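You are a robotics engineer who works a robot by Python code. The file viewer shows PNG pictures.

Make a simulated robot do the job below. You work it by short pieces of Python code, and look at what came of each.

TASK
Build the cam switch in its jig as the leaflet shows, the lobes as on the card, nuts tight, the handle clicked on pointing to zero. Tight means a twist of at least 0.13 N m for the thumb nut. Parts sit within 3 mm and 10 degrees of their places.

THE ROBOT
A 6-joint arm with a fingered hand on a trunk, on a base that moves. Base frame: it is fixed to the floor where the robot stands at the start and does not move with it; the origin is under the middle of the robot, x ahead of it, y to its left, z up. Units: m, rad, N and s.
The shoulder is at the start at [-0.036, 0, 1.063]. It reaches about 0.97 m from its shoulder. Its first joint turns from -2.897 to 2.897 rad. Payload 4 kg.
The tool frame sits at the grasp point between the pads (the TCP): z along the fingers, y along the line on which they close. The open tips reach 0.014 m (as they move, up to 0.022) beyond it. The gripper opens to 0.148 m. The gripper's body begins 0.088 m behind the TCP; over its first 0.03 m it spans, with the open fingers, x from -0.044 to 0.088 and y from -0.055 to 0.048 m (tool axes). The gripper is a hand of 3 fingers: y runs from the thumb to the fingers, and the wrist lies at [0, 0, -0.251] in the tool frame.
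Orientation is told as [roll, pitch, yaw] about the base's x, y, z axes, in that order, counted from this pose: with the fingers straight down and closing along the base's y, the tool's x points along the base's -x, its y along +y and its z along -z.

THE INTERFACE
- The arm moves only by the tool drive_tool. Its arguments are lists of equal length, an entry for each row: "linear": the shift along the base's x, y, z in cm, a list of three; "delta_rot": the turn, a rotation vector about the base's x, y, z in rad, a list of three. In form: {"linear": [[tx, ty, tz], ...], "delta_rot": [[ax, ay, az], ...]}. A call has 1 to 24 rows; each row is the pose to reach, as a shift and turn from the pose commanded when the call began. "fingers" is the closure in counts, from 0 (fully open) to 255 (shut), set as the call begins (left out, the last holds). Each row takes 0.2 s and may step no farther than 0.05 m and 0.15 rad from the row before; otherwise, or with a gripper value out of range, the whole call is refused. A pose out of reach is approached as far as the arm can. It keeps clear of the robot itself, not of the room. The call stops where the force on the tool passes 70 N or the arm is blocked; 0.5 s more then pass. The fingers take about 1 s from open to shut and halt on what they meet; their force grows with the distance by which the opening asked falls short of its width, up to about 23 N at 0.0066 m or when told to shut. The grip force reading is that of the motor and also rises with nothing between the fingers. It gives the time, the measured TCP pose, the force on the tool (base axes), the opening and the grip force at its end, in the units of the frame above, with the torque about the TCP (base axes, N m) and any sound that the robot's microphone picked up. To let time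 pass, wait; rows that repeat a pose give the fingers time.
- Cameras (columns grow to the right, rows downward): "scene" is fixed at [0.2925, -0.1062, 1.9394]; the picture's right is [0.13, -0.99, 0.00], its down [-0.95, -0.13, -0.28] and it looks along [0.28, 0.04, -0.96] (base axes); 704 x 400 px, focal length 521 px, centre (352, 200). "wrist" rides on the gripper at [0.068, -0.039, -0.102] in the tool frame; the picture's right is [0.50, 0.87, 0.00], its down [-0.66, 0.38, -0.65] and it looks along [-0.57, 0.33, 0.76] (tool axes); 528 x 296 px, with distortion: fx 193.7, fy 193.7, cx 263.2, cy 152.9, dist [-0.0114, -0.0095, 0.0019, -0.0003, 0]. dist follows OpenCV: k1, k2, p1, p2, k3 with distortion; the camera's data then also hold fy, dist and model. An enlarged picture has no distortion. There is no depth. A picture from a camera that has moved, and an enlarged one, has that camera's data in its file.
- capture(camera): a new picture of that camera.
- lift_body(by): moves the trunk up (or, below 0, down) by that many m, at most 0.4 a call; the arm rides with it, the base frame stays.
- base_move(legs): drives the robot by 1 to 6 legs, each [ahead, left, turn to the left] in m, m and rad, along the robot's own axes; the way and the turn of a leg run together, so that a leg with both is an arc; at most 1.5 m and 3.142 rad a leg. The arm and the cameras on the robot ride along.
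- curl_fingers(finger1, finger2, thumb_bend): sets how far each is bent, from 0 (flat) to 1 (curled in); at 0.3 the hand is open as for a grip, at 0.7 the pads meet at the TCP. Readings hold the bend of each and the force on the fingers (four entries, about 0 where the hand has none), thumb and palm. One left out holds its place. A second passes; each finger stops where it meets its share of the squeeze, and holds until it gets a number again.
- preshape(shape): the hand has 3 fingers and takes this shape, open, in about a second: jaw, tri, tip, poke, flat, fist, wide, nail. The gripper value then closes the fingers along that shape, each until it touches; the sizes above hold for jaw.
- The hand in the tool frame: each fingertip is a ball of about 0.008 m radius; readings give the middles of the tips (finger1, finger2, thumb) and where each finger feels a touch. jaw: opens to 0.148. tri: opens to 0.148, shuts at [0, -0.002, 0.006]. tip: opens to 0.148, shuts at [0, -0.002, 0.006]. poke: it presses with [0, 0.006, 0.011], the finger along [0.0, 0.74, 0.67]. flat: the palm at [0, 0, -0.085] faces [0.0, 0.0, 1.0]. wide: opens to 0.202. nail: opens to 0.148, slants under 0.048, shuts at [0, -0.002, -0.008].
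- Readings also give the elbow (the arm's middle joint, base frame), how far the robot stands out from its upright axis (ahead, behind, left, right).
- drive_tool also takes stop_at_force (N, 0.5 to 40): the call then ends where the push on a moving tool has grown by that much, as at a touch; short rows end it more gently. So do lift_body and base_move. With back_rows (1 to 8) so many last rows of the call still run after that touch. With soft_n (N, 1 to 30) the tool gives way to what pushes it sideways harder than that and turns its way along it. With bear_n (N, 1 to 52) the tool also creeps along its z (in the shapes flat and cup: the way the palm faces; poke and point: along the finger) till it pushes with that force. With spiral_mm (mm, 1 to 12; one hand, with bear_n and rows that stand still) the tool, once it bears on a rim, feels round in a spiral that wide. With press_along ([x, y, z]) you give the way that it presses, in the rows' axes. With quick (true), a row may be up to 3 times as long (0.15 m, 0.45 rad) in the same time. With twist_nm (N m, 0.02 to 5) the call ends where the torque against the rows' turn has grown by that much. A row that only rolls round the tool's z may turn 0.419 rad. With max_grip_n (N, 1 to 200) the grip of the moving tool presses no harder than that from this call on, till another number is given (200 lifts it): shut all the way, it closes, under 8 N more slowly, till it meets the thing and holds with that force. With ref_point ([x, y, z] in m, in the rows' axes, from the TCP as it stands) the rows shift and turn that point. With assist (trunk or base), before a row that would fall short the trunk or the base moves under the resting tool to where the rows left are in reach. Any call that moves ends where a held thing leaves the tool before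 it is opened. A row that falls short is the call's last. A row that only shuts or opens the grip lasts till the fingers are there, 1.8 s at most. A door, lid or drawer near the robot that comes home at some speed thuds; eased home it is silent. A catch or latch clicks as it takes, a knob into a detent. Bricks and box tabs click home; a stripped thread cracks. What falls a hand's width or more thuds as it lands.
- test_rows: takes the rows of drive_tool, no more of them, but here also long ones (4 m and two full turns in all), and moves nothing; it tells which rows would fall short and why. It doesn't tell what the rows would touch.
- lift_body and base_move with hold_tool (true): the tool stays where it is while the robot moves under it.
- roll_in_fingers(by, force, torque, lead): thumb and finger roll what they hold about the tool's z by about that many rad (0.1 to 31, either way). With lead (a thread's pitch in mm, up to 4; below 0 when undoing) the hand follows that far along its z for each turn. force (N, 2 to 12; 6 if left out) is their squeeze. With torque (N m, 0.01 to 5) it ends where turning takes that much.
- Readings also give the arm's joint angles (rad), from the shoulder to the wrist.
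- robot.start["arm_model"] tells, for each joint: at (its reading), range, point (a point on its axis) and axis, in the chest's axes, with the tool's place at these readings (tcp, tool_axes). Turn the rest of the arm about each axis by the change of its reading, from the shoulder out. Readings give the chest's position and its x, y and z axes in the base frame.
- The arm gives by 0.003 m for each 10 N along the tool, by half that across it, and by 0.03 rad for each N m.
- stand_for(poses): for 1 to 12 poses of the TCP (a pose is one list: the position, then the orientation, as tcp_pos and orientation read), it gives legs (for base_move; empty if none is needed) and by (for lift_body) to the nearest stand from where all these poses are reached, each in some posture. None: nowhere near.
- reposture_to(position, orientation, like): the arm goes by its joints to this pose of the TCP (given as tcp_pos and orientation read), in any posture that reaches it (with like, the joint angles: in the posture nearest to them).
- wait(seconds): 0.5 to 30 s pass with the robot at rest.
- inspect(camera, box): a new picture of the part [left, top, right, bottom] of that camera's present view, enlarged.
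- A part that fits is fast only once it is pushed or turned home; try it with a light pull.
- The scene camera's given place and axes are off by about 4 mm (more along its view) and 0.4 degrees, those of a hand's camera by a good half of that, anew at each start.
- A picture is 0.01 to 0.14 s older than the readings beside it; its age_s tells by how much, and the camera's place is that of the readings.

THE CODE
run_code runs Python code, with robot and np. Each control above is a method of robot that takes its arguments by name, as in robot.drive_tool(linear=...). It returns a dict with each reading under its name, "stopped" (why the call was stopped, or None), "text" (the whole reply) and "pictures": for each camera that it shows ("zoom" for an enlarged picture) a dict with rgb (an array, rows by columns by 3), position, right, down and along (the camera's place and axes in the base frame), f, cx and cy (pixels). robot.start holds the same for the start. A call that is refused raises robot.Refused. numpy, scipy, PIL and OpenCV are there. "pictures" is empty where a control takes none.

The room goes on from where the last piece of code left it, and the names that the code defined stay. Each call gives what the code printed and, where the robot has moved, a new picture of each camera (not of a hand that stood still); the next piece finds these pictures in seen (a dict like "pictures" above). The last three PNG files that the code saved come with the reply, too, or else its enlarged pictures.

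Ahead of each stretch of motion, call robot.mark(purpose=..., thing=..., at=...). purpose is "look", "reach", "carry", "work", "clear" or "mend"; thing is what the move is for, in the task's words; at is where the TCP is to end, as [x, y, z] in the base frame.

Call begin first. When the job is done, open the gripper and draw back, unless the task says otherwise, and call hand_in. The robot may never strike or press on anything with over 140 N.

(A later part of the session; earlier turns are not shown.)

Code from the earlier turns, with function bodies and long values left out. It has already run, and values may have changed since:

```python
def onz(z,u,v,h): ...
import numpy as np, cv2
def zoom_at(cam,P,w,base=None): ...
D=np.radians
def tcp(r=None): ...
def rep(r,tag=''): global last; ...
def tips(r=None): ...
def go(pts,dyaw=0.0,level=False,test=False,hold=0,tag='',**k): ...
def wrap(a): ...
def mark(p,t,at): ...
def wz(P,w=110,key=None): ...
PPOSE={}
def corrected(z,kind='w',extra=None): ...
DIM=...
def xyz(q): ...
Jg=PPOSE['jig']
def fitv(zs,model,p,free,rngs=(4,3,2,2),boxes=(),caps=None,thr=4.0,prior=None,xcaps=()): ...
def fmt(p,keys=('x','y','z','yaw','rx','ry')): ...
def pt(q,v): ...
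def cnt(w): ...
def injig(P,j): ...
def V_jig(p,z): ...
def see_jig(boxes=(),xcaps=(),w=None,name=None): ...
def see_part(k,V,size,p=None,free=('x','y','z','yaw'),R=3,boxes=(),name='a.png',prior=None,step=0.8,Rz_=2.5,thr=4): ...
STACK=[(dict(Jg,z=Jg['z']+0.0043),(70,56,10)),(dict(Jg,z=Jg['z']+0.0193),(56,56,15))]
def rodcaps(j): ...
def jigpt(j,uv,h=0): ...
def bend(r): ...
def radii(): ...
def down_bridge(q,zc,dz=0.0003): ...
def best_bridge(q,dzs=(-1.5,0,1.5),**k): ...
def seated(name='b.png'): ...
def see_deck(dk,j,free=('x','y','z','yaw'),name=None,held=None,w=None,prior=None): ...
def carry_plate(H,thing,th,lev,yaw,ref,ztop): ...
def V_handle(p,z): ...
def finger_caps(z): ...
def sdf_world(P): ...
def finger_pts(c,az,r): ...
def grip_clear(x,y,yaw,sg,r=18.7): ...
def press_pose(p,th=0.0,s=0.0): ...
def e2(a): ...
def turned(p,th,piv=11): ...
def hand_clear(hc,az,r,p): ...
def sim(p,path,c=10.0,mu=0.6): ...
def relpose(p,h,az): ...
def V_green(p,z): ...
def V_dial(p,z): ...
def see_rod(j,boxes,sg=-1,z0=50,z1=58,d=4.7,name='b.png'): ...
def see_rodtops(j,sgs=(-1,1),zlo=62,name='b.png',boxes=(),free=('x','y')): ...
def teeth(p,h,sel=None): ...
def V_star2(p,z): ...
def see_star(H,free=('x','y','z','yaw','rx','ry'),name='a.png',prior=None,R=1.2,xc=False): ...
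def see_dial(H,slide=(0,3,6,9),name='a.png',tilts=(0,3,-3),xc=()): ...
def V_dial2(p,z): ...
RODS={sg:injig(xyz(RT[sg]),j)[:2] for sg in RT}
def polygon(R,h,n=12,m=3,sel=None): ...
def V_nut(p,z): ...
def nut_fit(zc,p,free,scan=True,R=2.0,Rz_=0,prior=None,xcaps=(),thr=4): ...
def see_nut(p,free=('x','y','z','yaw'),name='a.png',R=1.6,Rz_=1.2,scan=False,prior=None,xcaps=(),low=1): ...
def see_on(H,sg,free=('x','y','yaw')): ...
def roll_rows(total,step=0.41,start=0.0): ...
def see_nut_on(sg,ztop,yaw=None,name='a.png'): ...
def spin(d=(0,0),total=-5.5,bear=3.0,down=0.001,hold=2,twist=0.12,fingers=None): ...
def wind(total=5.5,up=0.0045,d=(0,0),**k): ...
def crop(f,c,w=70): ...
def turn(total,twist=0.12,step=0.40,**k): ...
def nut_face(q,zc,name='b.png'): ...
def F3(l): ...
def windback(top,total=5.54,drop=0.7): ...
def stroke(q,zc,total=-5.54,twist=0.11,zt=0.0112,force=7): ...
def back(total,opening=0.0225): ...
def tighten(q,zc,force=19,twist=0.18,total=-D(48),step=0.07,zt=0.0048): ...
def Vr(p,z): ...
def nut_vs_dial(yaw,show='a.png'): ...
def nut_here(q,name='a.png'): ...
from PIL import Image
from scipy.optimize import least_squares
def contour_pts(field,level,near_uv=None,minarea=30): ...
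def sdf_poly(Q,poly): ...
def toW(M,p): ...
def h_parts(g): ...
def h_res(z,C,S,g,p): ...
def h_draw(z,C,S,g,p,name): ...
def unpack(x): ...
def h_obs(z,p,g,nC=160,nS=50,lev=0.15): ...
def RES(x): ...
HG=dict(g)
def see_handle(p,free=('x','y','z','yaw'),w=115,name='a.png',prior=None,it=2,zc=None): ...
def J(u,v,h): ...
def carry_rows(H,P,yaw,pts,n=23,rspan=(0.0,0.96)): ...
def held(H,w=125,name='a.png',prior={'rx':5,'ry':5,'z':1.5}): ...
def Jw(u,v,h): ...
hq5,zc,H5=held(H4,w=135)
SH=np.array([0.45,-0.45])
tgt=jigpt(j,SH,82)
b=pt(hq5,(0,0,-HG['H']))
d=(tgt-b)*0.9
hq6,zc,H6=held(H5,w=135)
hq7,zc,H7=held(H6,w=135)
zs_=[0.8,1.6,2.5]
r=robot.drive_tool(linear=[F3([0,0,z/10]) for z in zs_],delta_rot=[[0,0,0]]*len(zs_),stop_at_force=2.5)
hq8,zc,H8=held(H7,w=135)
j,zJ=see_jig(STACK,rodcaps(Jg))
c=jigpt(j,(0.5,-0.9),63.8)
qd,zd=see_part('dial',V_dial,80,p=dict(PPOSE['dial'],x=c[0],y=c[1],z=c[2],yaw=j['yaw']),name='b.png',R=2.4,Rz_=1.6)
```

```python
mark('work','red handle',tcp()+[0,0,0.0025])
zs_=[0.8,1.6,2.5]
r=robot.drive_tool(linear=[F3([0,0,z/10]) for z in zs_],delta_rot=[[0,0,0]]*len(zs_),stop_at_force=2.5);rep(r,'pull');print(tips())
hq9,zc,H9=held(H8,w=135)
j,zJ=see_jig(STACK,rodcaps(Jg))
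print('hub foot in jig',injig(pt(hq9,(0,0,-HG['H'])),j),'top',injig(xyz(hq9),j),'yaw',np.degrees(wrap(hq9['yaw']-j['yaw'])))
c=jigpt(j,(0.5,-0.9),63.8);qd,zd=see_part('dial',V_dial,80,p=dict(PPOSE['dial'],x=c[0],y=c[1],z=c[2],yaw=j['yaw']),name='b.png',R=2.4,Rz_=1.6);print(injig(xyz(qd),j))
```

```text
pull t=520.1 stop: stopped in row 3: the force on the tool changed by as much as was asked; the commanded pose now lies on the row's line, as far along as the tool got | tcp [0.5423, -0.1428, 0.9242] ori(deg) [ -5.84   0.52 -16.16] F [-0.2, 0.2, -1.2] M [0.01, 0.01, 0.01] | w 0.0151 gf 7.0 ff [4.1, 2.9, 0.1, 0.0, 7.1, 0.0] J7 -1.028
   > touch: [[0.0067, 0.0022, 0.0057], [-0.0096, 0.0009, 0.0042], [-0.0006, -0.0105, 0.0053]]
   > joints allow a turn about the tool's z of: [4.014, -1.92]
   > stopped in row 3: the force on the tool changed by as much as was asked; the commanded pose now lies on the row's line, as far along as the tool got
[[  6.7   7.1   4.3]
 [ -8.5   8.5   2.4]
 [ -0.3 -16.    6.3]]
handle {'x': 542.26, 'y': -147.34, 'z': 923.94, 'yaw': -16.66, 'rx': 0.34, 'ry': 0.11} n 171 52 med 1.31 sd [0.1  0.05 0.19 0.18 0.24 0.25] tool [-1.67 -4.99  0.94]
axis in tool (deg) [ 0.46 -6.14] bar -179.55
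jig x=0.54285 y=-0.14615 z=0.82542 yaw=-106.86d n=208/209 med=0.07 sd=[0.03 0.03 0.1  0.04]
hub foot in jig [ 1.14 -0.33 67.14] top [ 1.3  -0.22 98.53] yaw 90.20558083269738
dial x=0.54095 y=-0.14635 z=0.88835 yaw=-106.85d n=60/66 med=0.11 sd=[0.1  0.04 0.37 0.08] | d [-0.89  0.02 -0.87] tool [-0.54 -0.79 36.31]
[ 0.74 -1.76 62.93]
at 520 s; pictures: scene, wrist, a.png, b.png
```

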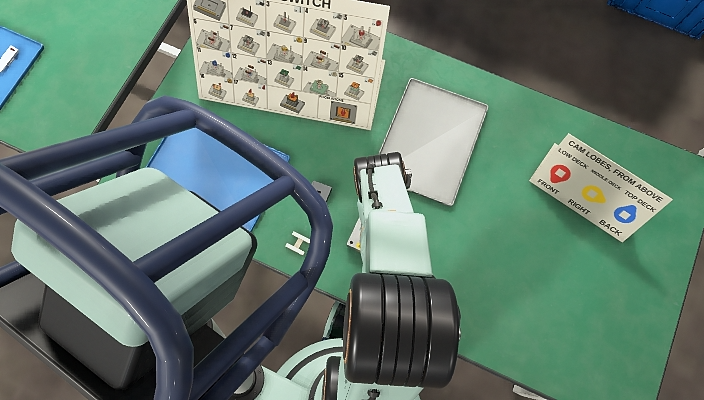

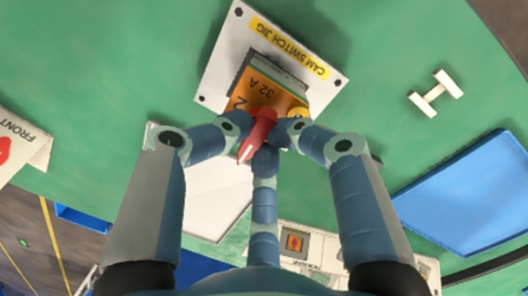

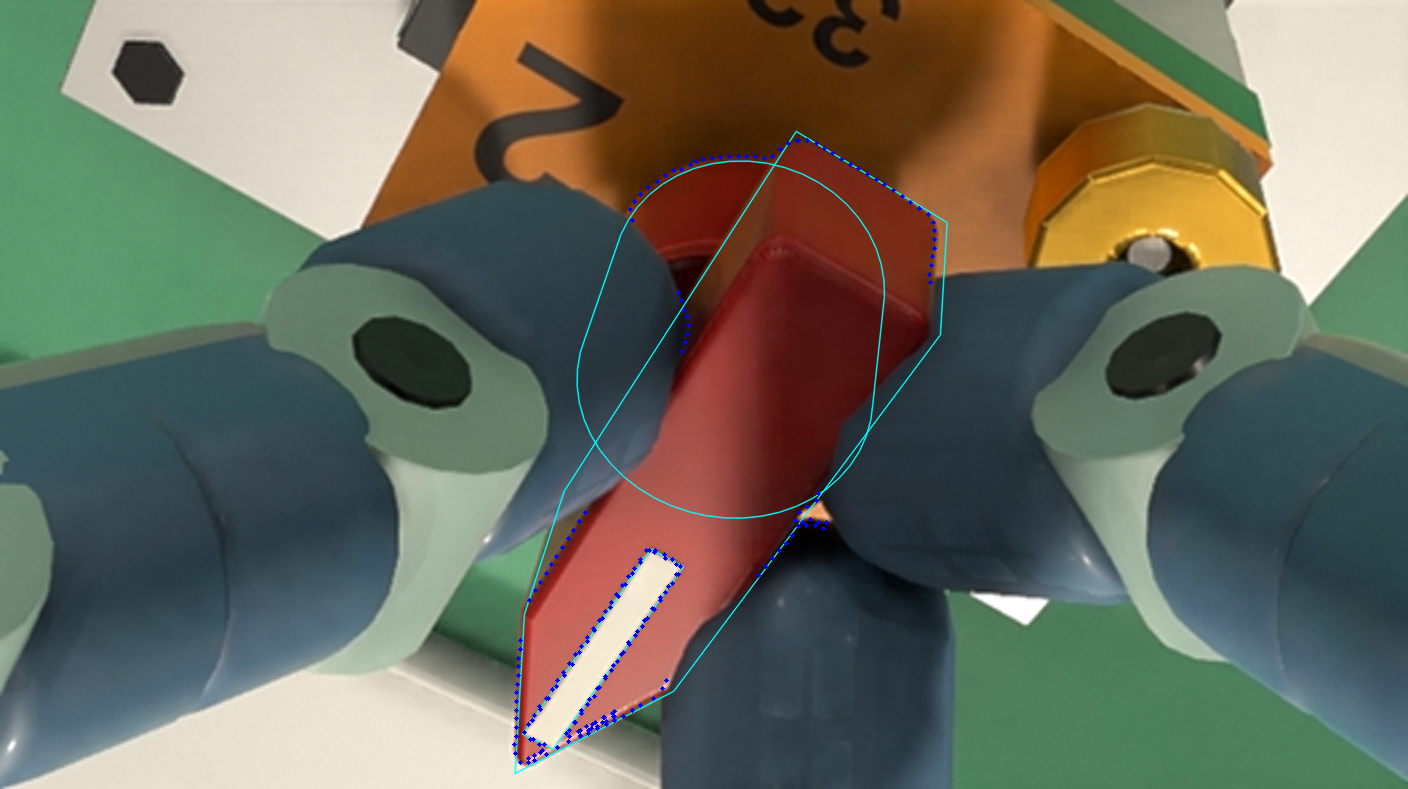

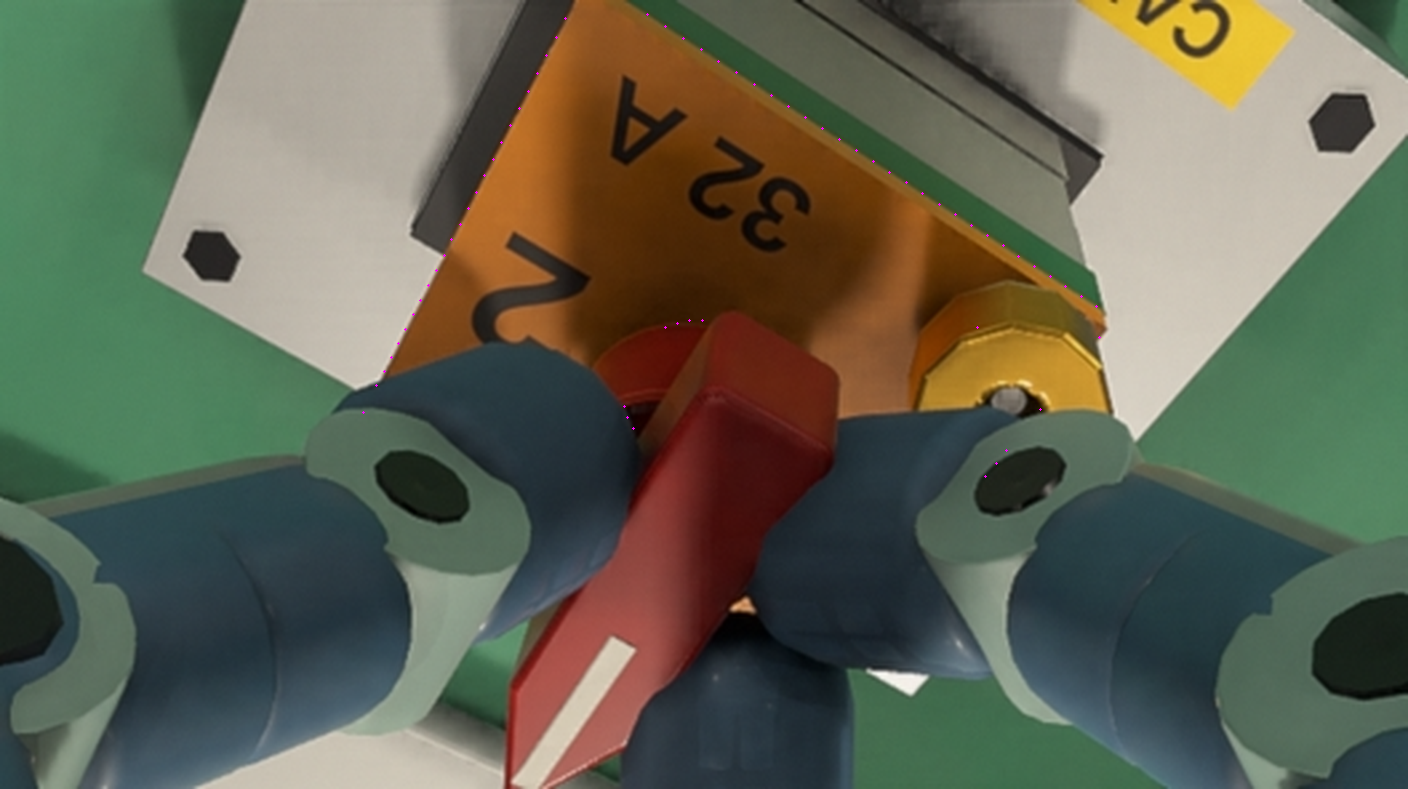

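```python
E=np.array([0.52,-0.33,1.03])
mark('clear','red handle',E)
r=robot.drive_tool(linear=[[0,0,-0.1],[0,0,-0.1],[0,0,-0.1]],delta_rot=[[0,0,0]]*3,fingers=cnt(0.038));rep(r,'open');print(tips(),radii())
if min(radii())>20 and max(r['finger forces'])<0.6:
    p0=tcp();r=go([p0+[0,0,0.075],E],dyaw=0,level=True,rad=0.045,v=0.035,fingers=cnt(0.06))
    zS=corrected(zoom_at('scene',jigpt(Jg,(0,0),60),80),'s');Image.fromarray(np.array(zS['rgb'])).resize((1408,800),Image.LANCZOS).save('a.png')
```

```text
open t=521.0 stop: None | tcp [0.5418, -0.1425, 0.9246] ori(deg) [ -5.96   0.57 -16.1 ] F [-0.5, 0.4, -1.0] M [0.0, -0.03, -0.01] | w 0.0389 gf 0.0 ff [0.1, 0.0, 0.0, 0.0, 0.1, 0.0] J7 -1.026
   > mean force: [-0.12, 0.08, 0.51]
   > joints allow a turn about the tool's z of: [4.014, -1.92]
[[ 24.8  13.8   6.3]
 [-23.2  14.7   5.5]
 [ -0.1 -27.2   6.2]] [28.4 27.4 27.2]
 t=523.4 stop: None | tcp [0.5192, -0.3296, 1.0304] ori(deg) [  0.34  -0.29 -16.16] F [-0.2, 0.0, 0.1] M [-0.02, 0.02, -0.01] | w 0.0599 gf 0.1 ff [0.0, 0.0, 0.0, 0.0, 0.0, 0.0] J7 -1.953
   > joints allow a turn about the tool's z of: [4.887, -1.047]
at 523 s; pictures: scene, wrist, a.png
```

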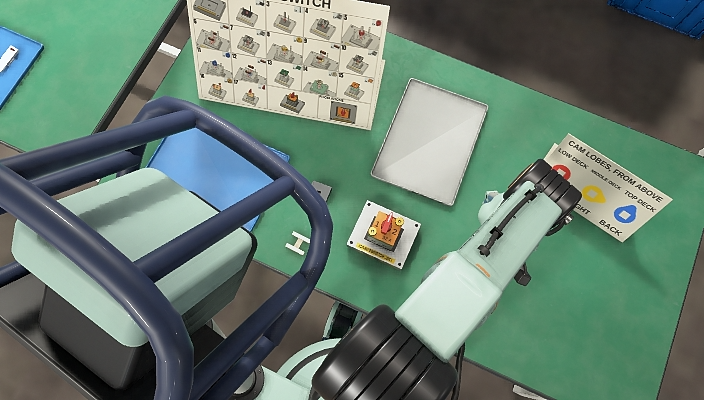

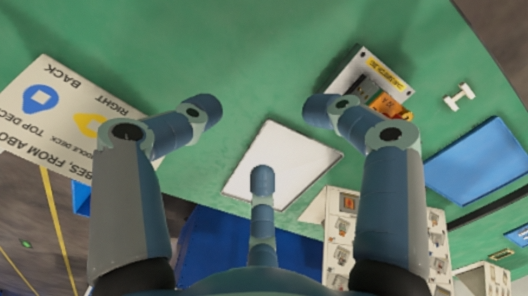

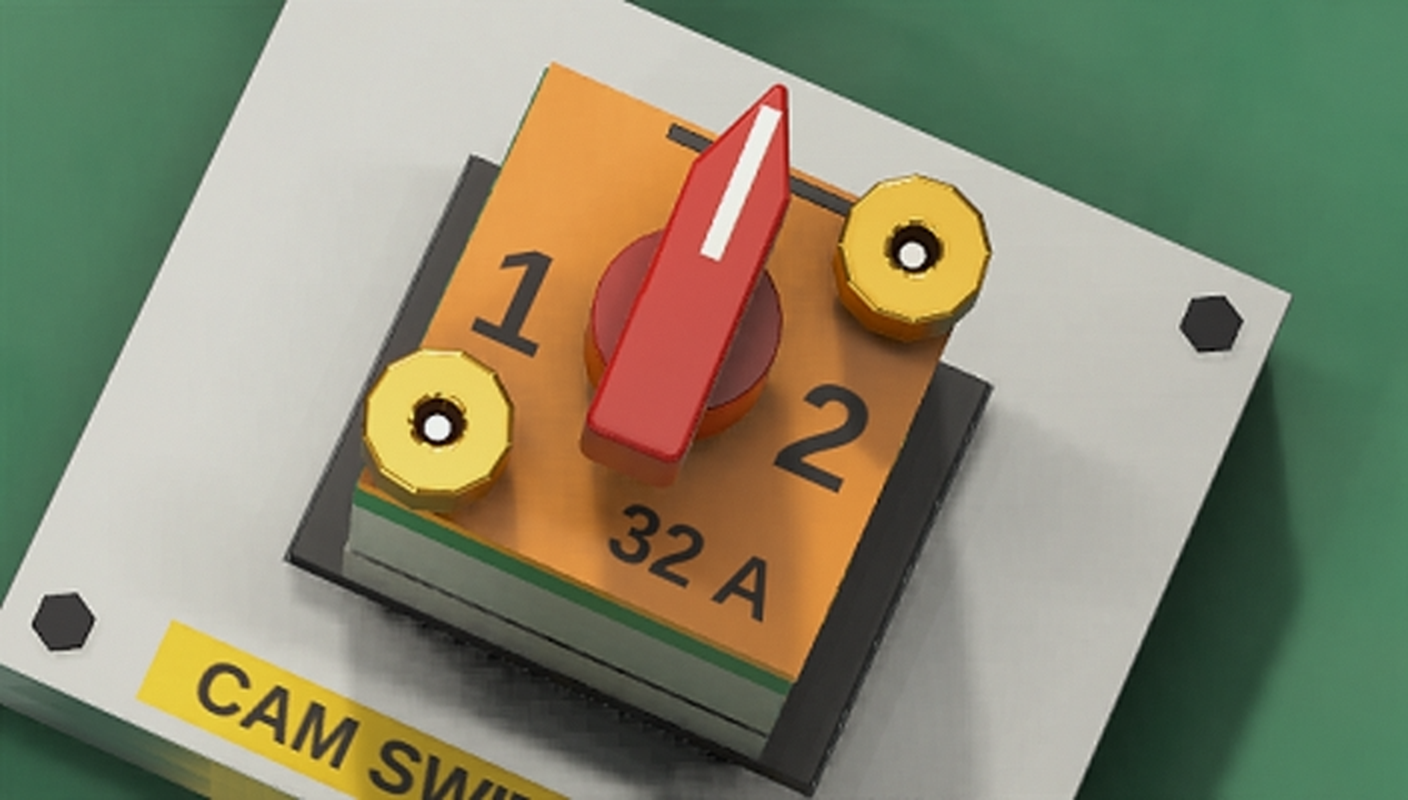

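```python
zSw=corrected(zoom_at('scene',jigpt(Jg,(0,0),30),130),'s')
js=fitv(zSw,V_jig,Jg,('x','y','yaw'),rngs=(6,4,3,2),boxes=STACK);print('jig',fmt(js))
c=jigpt(js,(0.4,-0.9),63.2);qds=fitv(zS,V_dial,dict(PPOSE['dial'],x=c[0],y=c[1],z=c[2],yaw=js['yaw']),('x','y','yaw'),rngs=(10,6,4,3,2));print('dial',injig(xyz(qds),js),np.degrees(qds['yaw']-js['yaw']))
c=jigpt(js,(0.4,-0.5),98.1);ph=dict(x=c[0],y=c[1],z=c[2],yaw=js['yaw']+np.pi/2,rx=0,ry=0)
C,S=h_obs(zS,ph,HG)
f=lambda x:h_res(zS,C,S,HG,dict(ph,x=ph['x']+x[0]/1000,y=ph['y']+x[1]/1000,yaw=ph['yaw']+D(x[2])))
so=least_squares(f,np.zeros(3),loss='cauchy',f_scale=0.8);ph2=dict(ph,x=ph['x']+so.x[0]/1000,y=ph['y']+so.x[1]/1000,yaw=ph['yaw']+D(so.x[2]))
print('handle',injig(xyz(ph2),js),'off zero by',so.x[2])
h_draw(zS,C,S,HG,ph2,'a.png')
s0=np.array(robot.start['pictures']['scene']['rgb']);s1=np.array(robot.capture(camera='scene')['pictures']['scene']['rgb'])
Image.fromarray(np.vstack([s0,s1])).resize((1056,1200),Image.LANCZOS).save('b.png')
zw=wz(jigpt(Jg,(0,0),45),150);Image.fromarray(np.array(zw['rgb'])).resize((1408,789),Image.LANCZOS).save('c.png')
```

```text
jig x=0.54340 y=-0.14717 z=0.82439 yaw=-106.86d n=256/256 med=0.16 sd=[0.02 0.03 0.03]
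dial [ 0.65 -1.76 63.2 ] 0.029731289078188228
handle [ 0.49  0.21 98.1 ] off zero by 1.205474343662252
at 523 s; pictures: a.png, b.png, c.png
```

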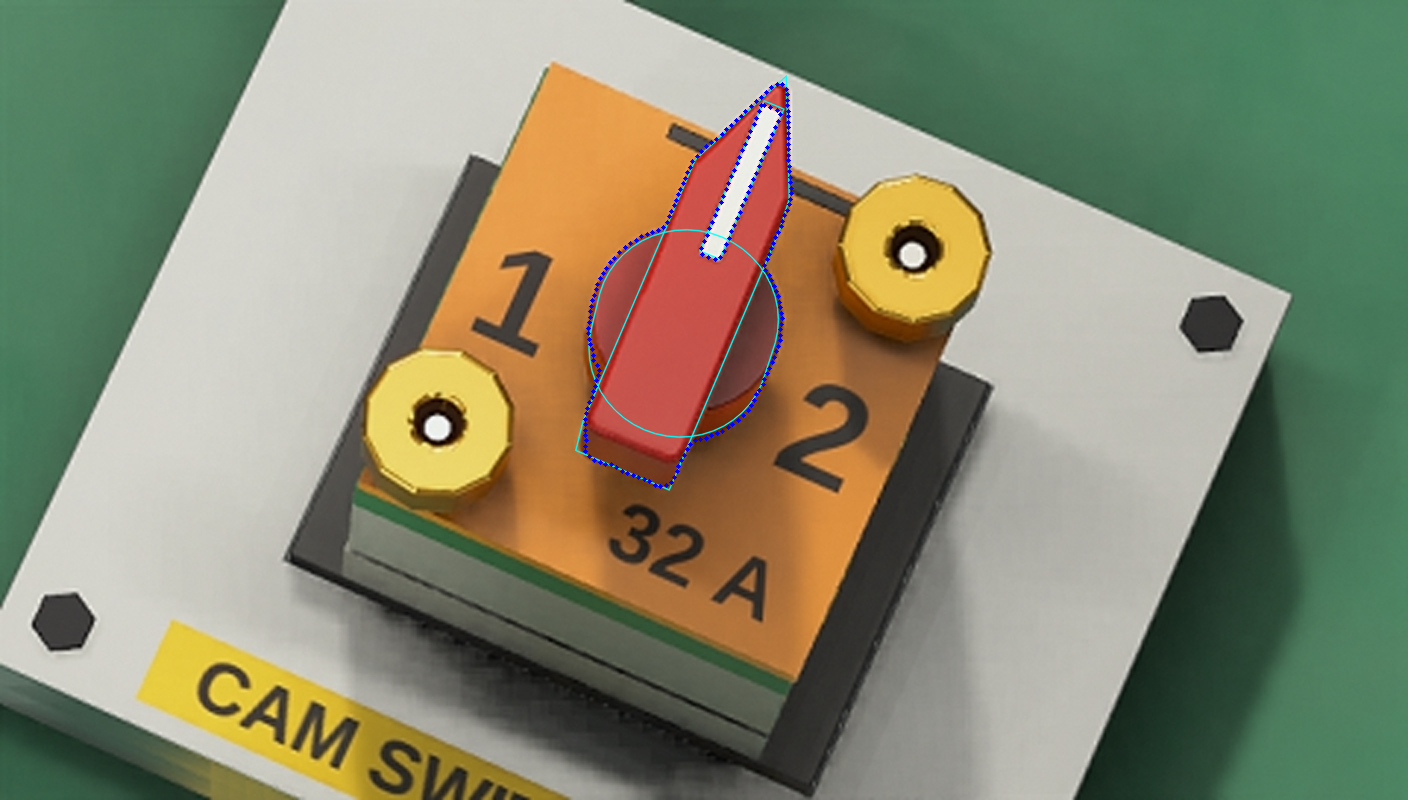

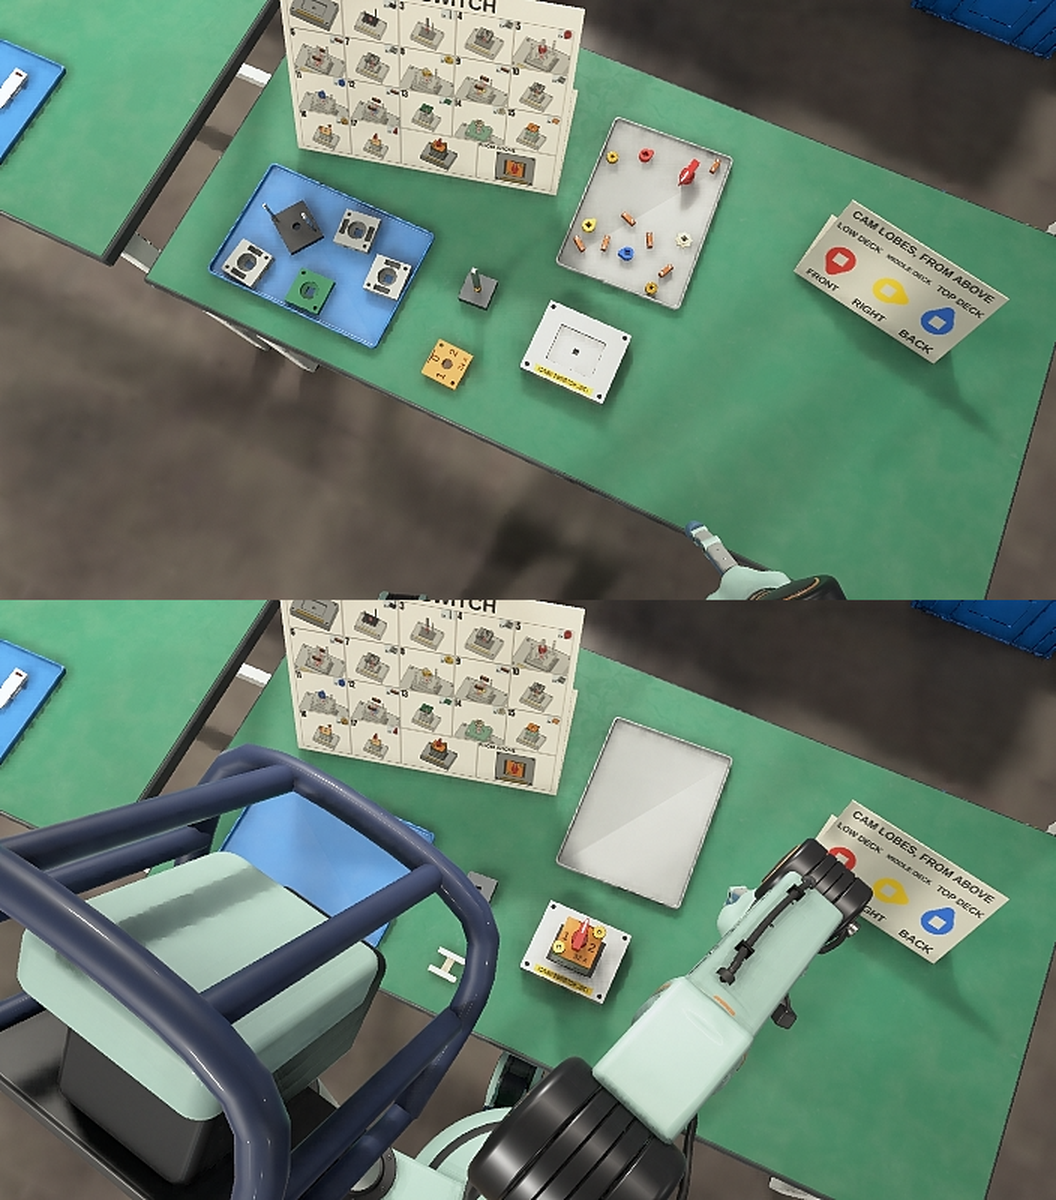

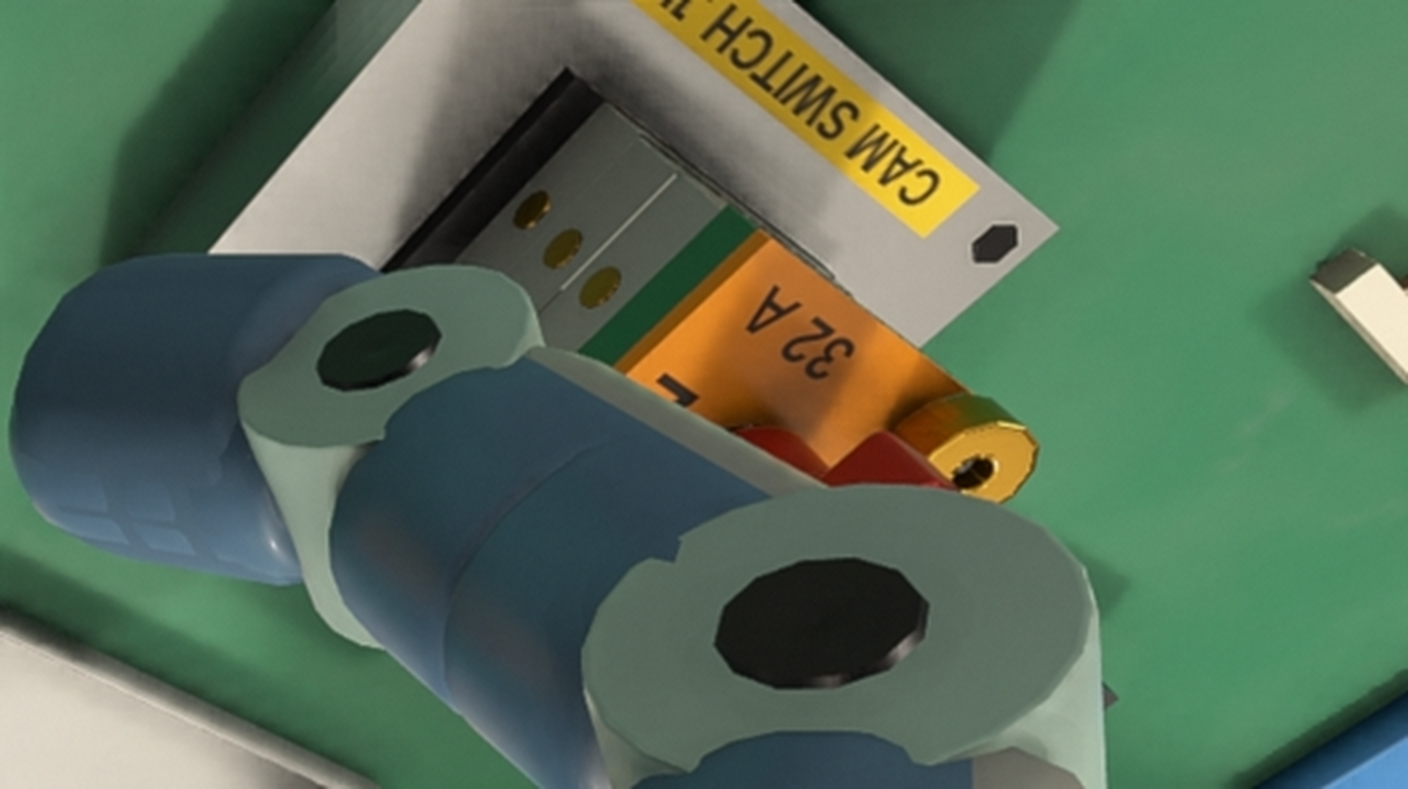

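```python
k=1408/np.array(zS['rgb']).shape[1]
def J(u,v,h): return np.round(injig(onz(zS,(u+0.5)/k-0.5,(v+0.5)/k-0.5,js['z']+h/1000),js),2)
print('nuts',J(439,422,75.1)[:2]-RODS[-1],J(915,249,75.1)[:2]-RODS[1])
print('dial corners',J(553,63,63.2),J(795,672,63.2))
print({k_:v for k_,v in DIM['base'].items()} if 'base' in DIM else DIM.keys())
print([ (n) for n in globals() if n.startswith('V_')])
print(STACK if len(str(STACK))<900 else str(STACK)[:900])
for h in (4,5,6): print(h,J(472,155,h),J(993,384,h),J(813,787,h),J(286,555,h))
```

```text
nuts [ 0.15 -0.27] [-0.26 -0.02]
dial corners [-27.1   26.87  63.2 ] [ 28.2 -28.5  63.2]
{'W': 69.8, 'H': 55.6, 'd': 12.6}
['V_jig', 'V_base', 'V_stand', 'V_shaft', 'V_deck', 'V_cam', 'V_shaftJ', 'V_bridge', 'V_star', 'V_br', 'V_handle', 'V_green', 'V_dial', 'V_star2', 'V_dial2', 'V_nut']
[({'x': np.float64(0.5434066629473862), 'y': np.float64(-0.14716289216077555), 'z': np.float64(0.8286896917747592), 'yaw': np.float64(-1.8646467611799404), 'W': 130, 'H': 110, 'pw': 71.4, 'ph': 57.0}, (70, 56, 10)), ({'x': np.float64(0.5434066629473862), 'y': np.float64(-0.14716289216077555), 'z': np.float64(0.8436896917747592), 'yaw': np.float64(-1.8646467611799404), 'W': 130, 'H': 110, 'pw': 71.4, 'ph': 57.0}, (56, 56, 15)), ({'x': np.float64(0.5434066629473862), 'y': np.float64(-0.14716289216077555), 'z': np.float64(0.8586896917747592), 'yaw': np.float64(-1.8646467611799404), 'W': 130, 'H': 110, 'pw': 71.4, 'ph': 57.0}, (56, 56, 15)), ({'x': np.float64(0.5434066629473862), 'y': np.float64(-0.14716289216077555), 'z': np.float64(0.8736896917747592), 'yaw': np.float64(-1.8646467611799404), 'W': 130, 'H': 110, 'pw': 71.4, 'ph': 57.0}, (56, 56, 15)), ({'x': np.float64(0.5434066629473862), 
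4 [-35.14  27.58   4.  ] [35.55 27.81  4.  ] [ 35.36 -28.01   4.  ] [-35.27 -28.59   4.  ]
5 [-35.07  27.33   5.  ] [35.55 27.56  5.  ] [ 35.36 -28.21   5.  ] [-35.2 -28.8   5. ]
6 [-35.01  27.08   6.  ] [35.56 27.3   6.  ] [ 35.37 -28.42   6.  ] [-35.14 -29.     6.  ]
at 523 s; pictures: none, as the robot has not moved
```

Request:
hand_in()

```text
Handed in.
```

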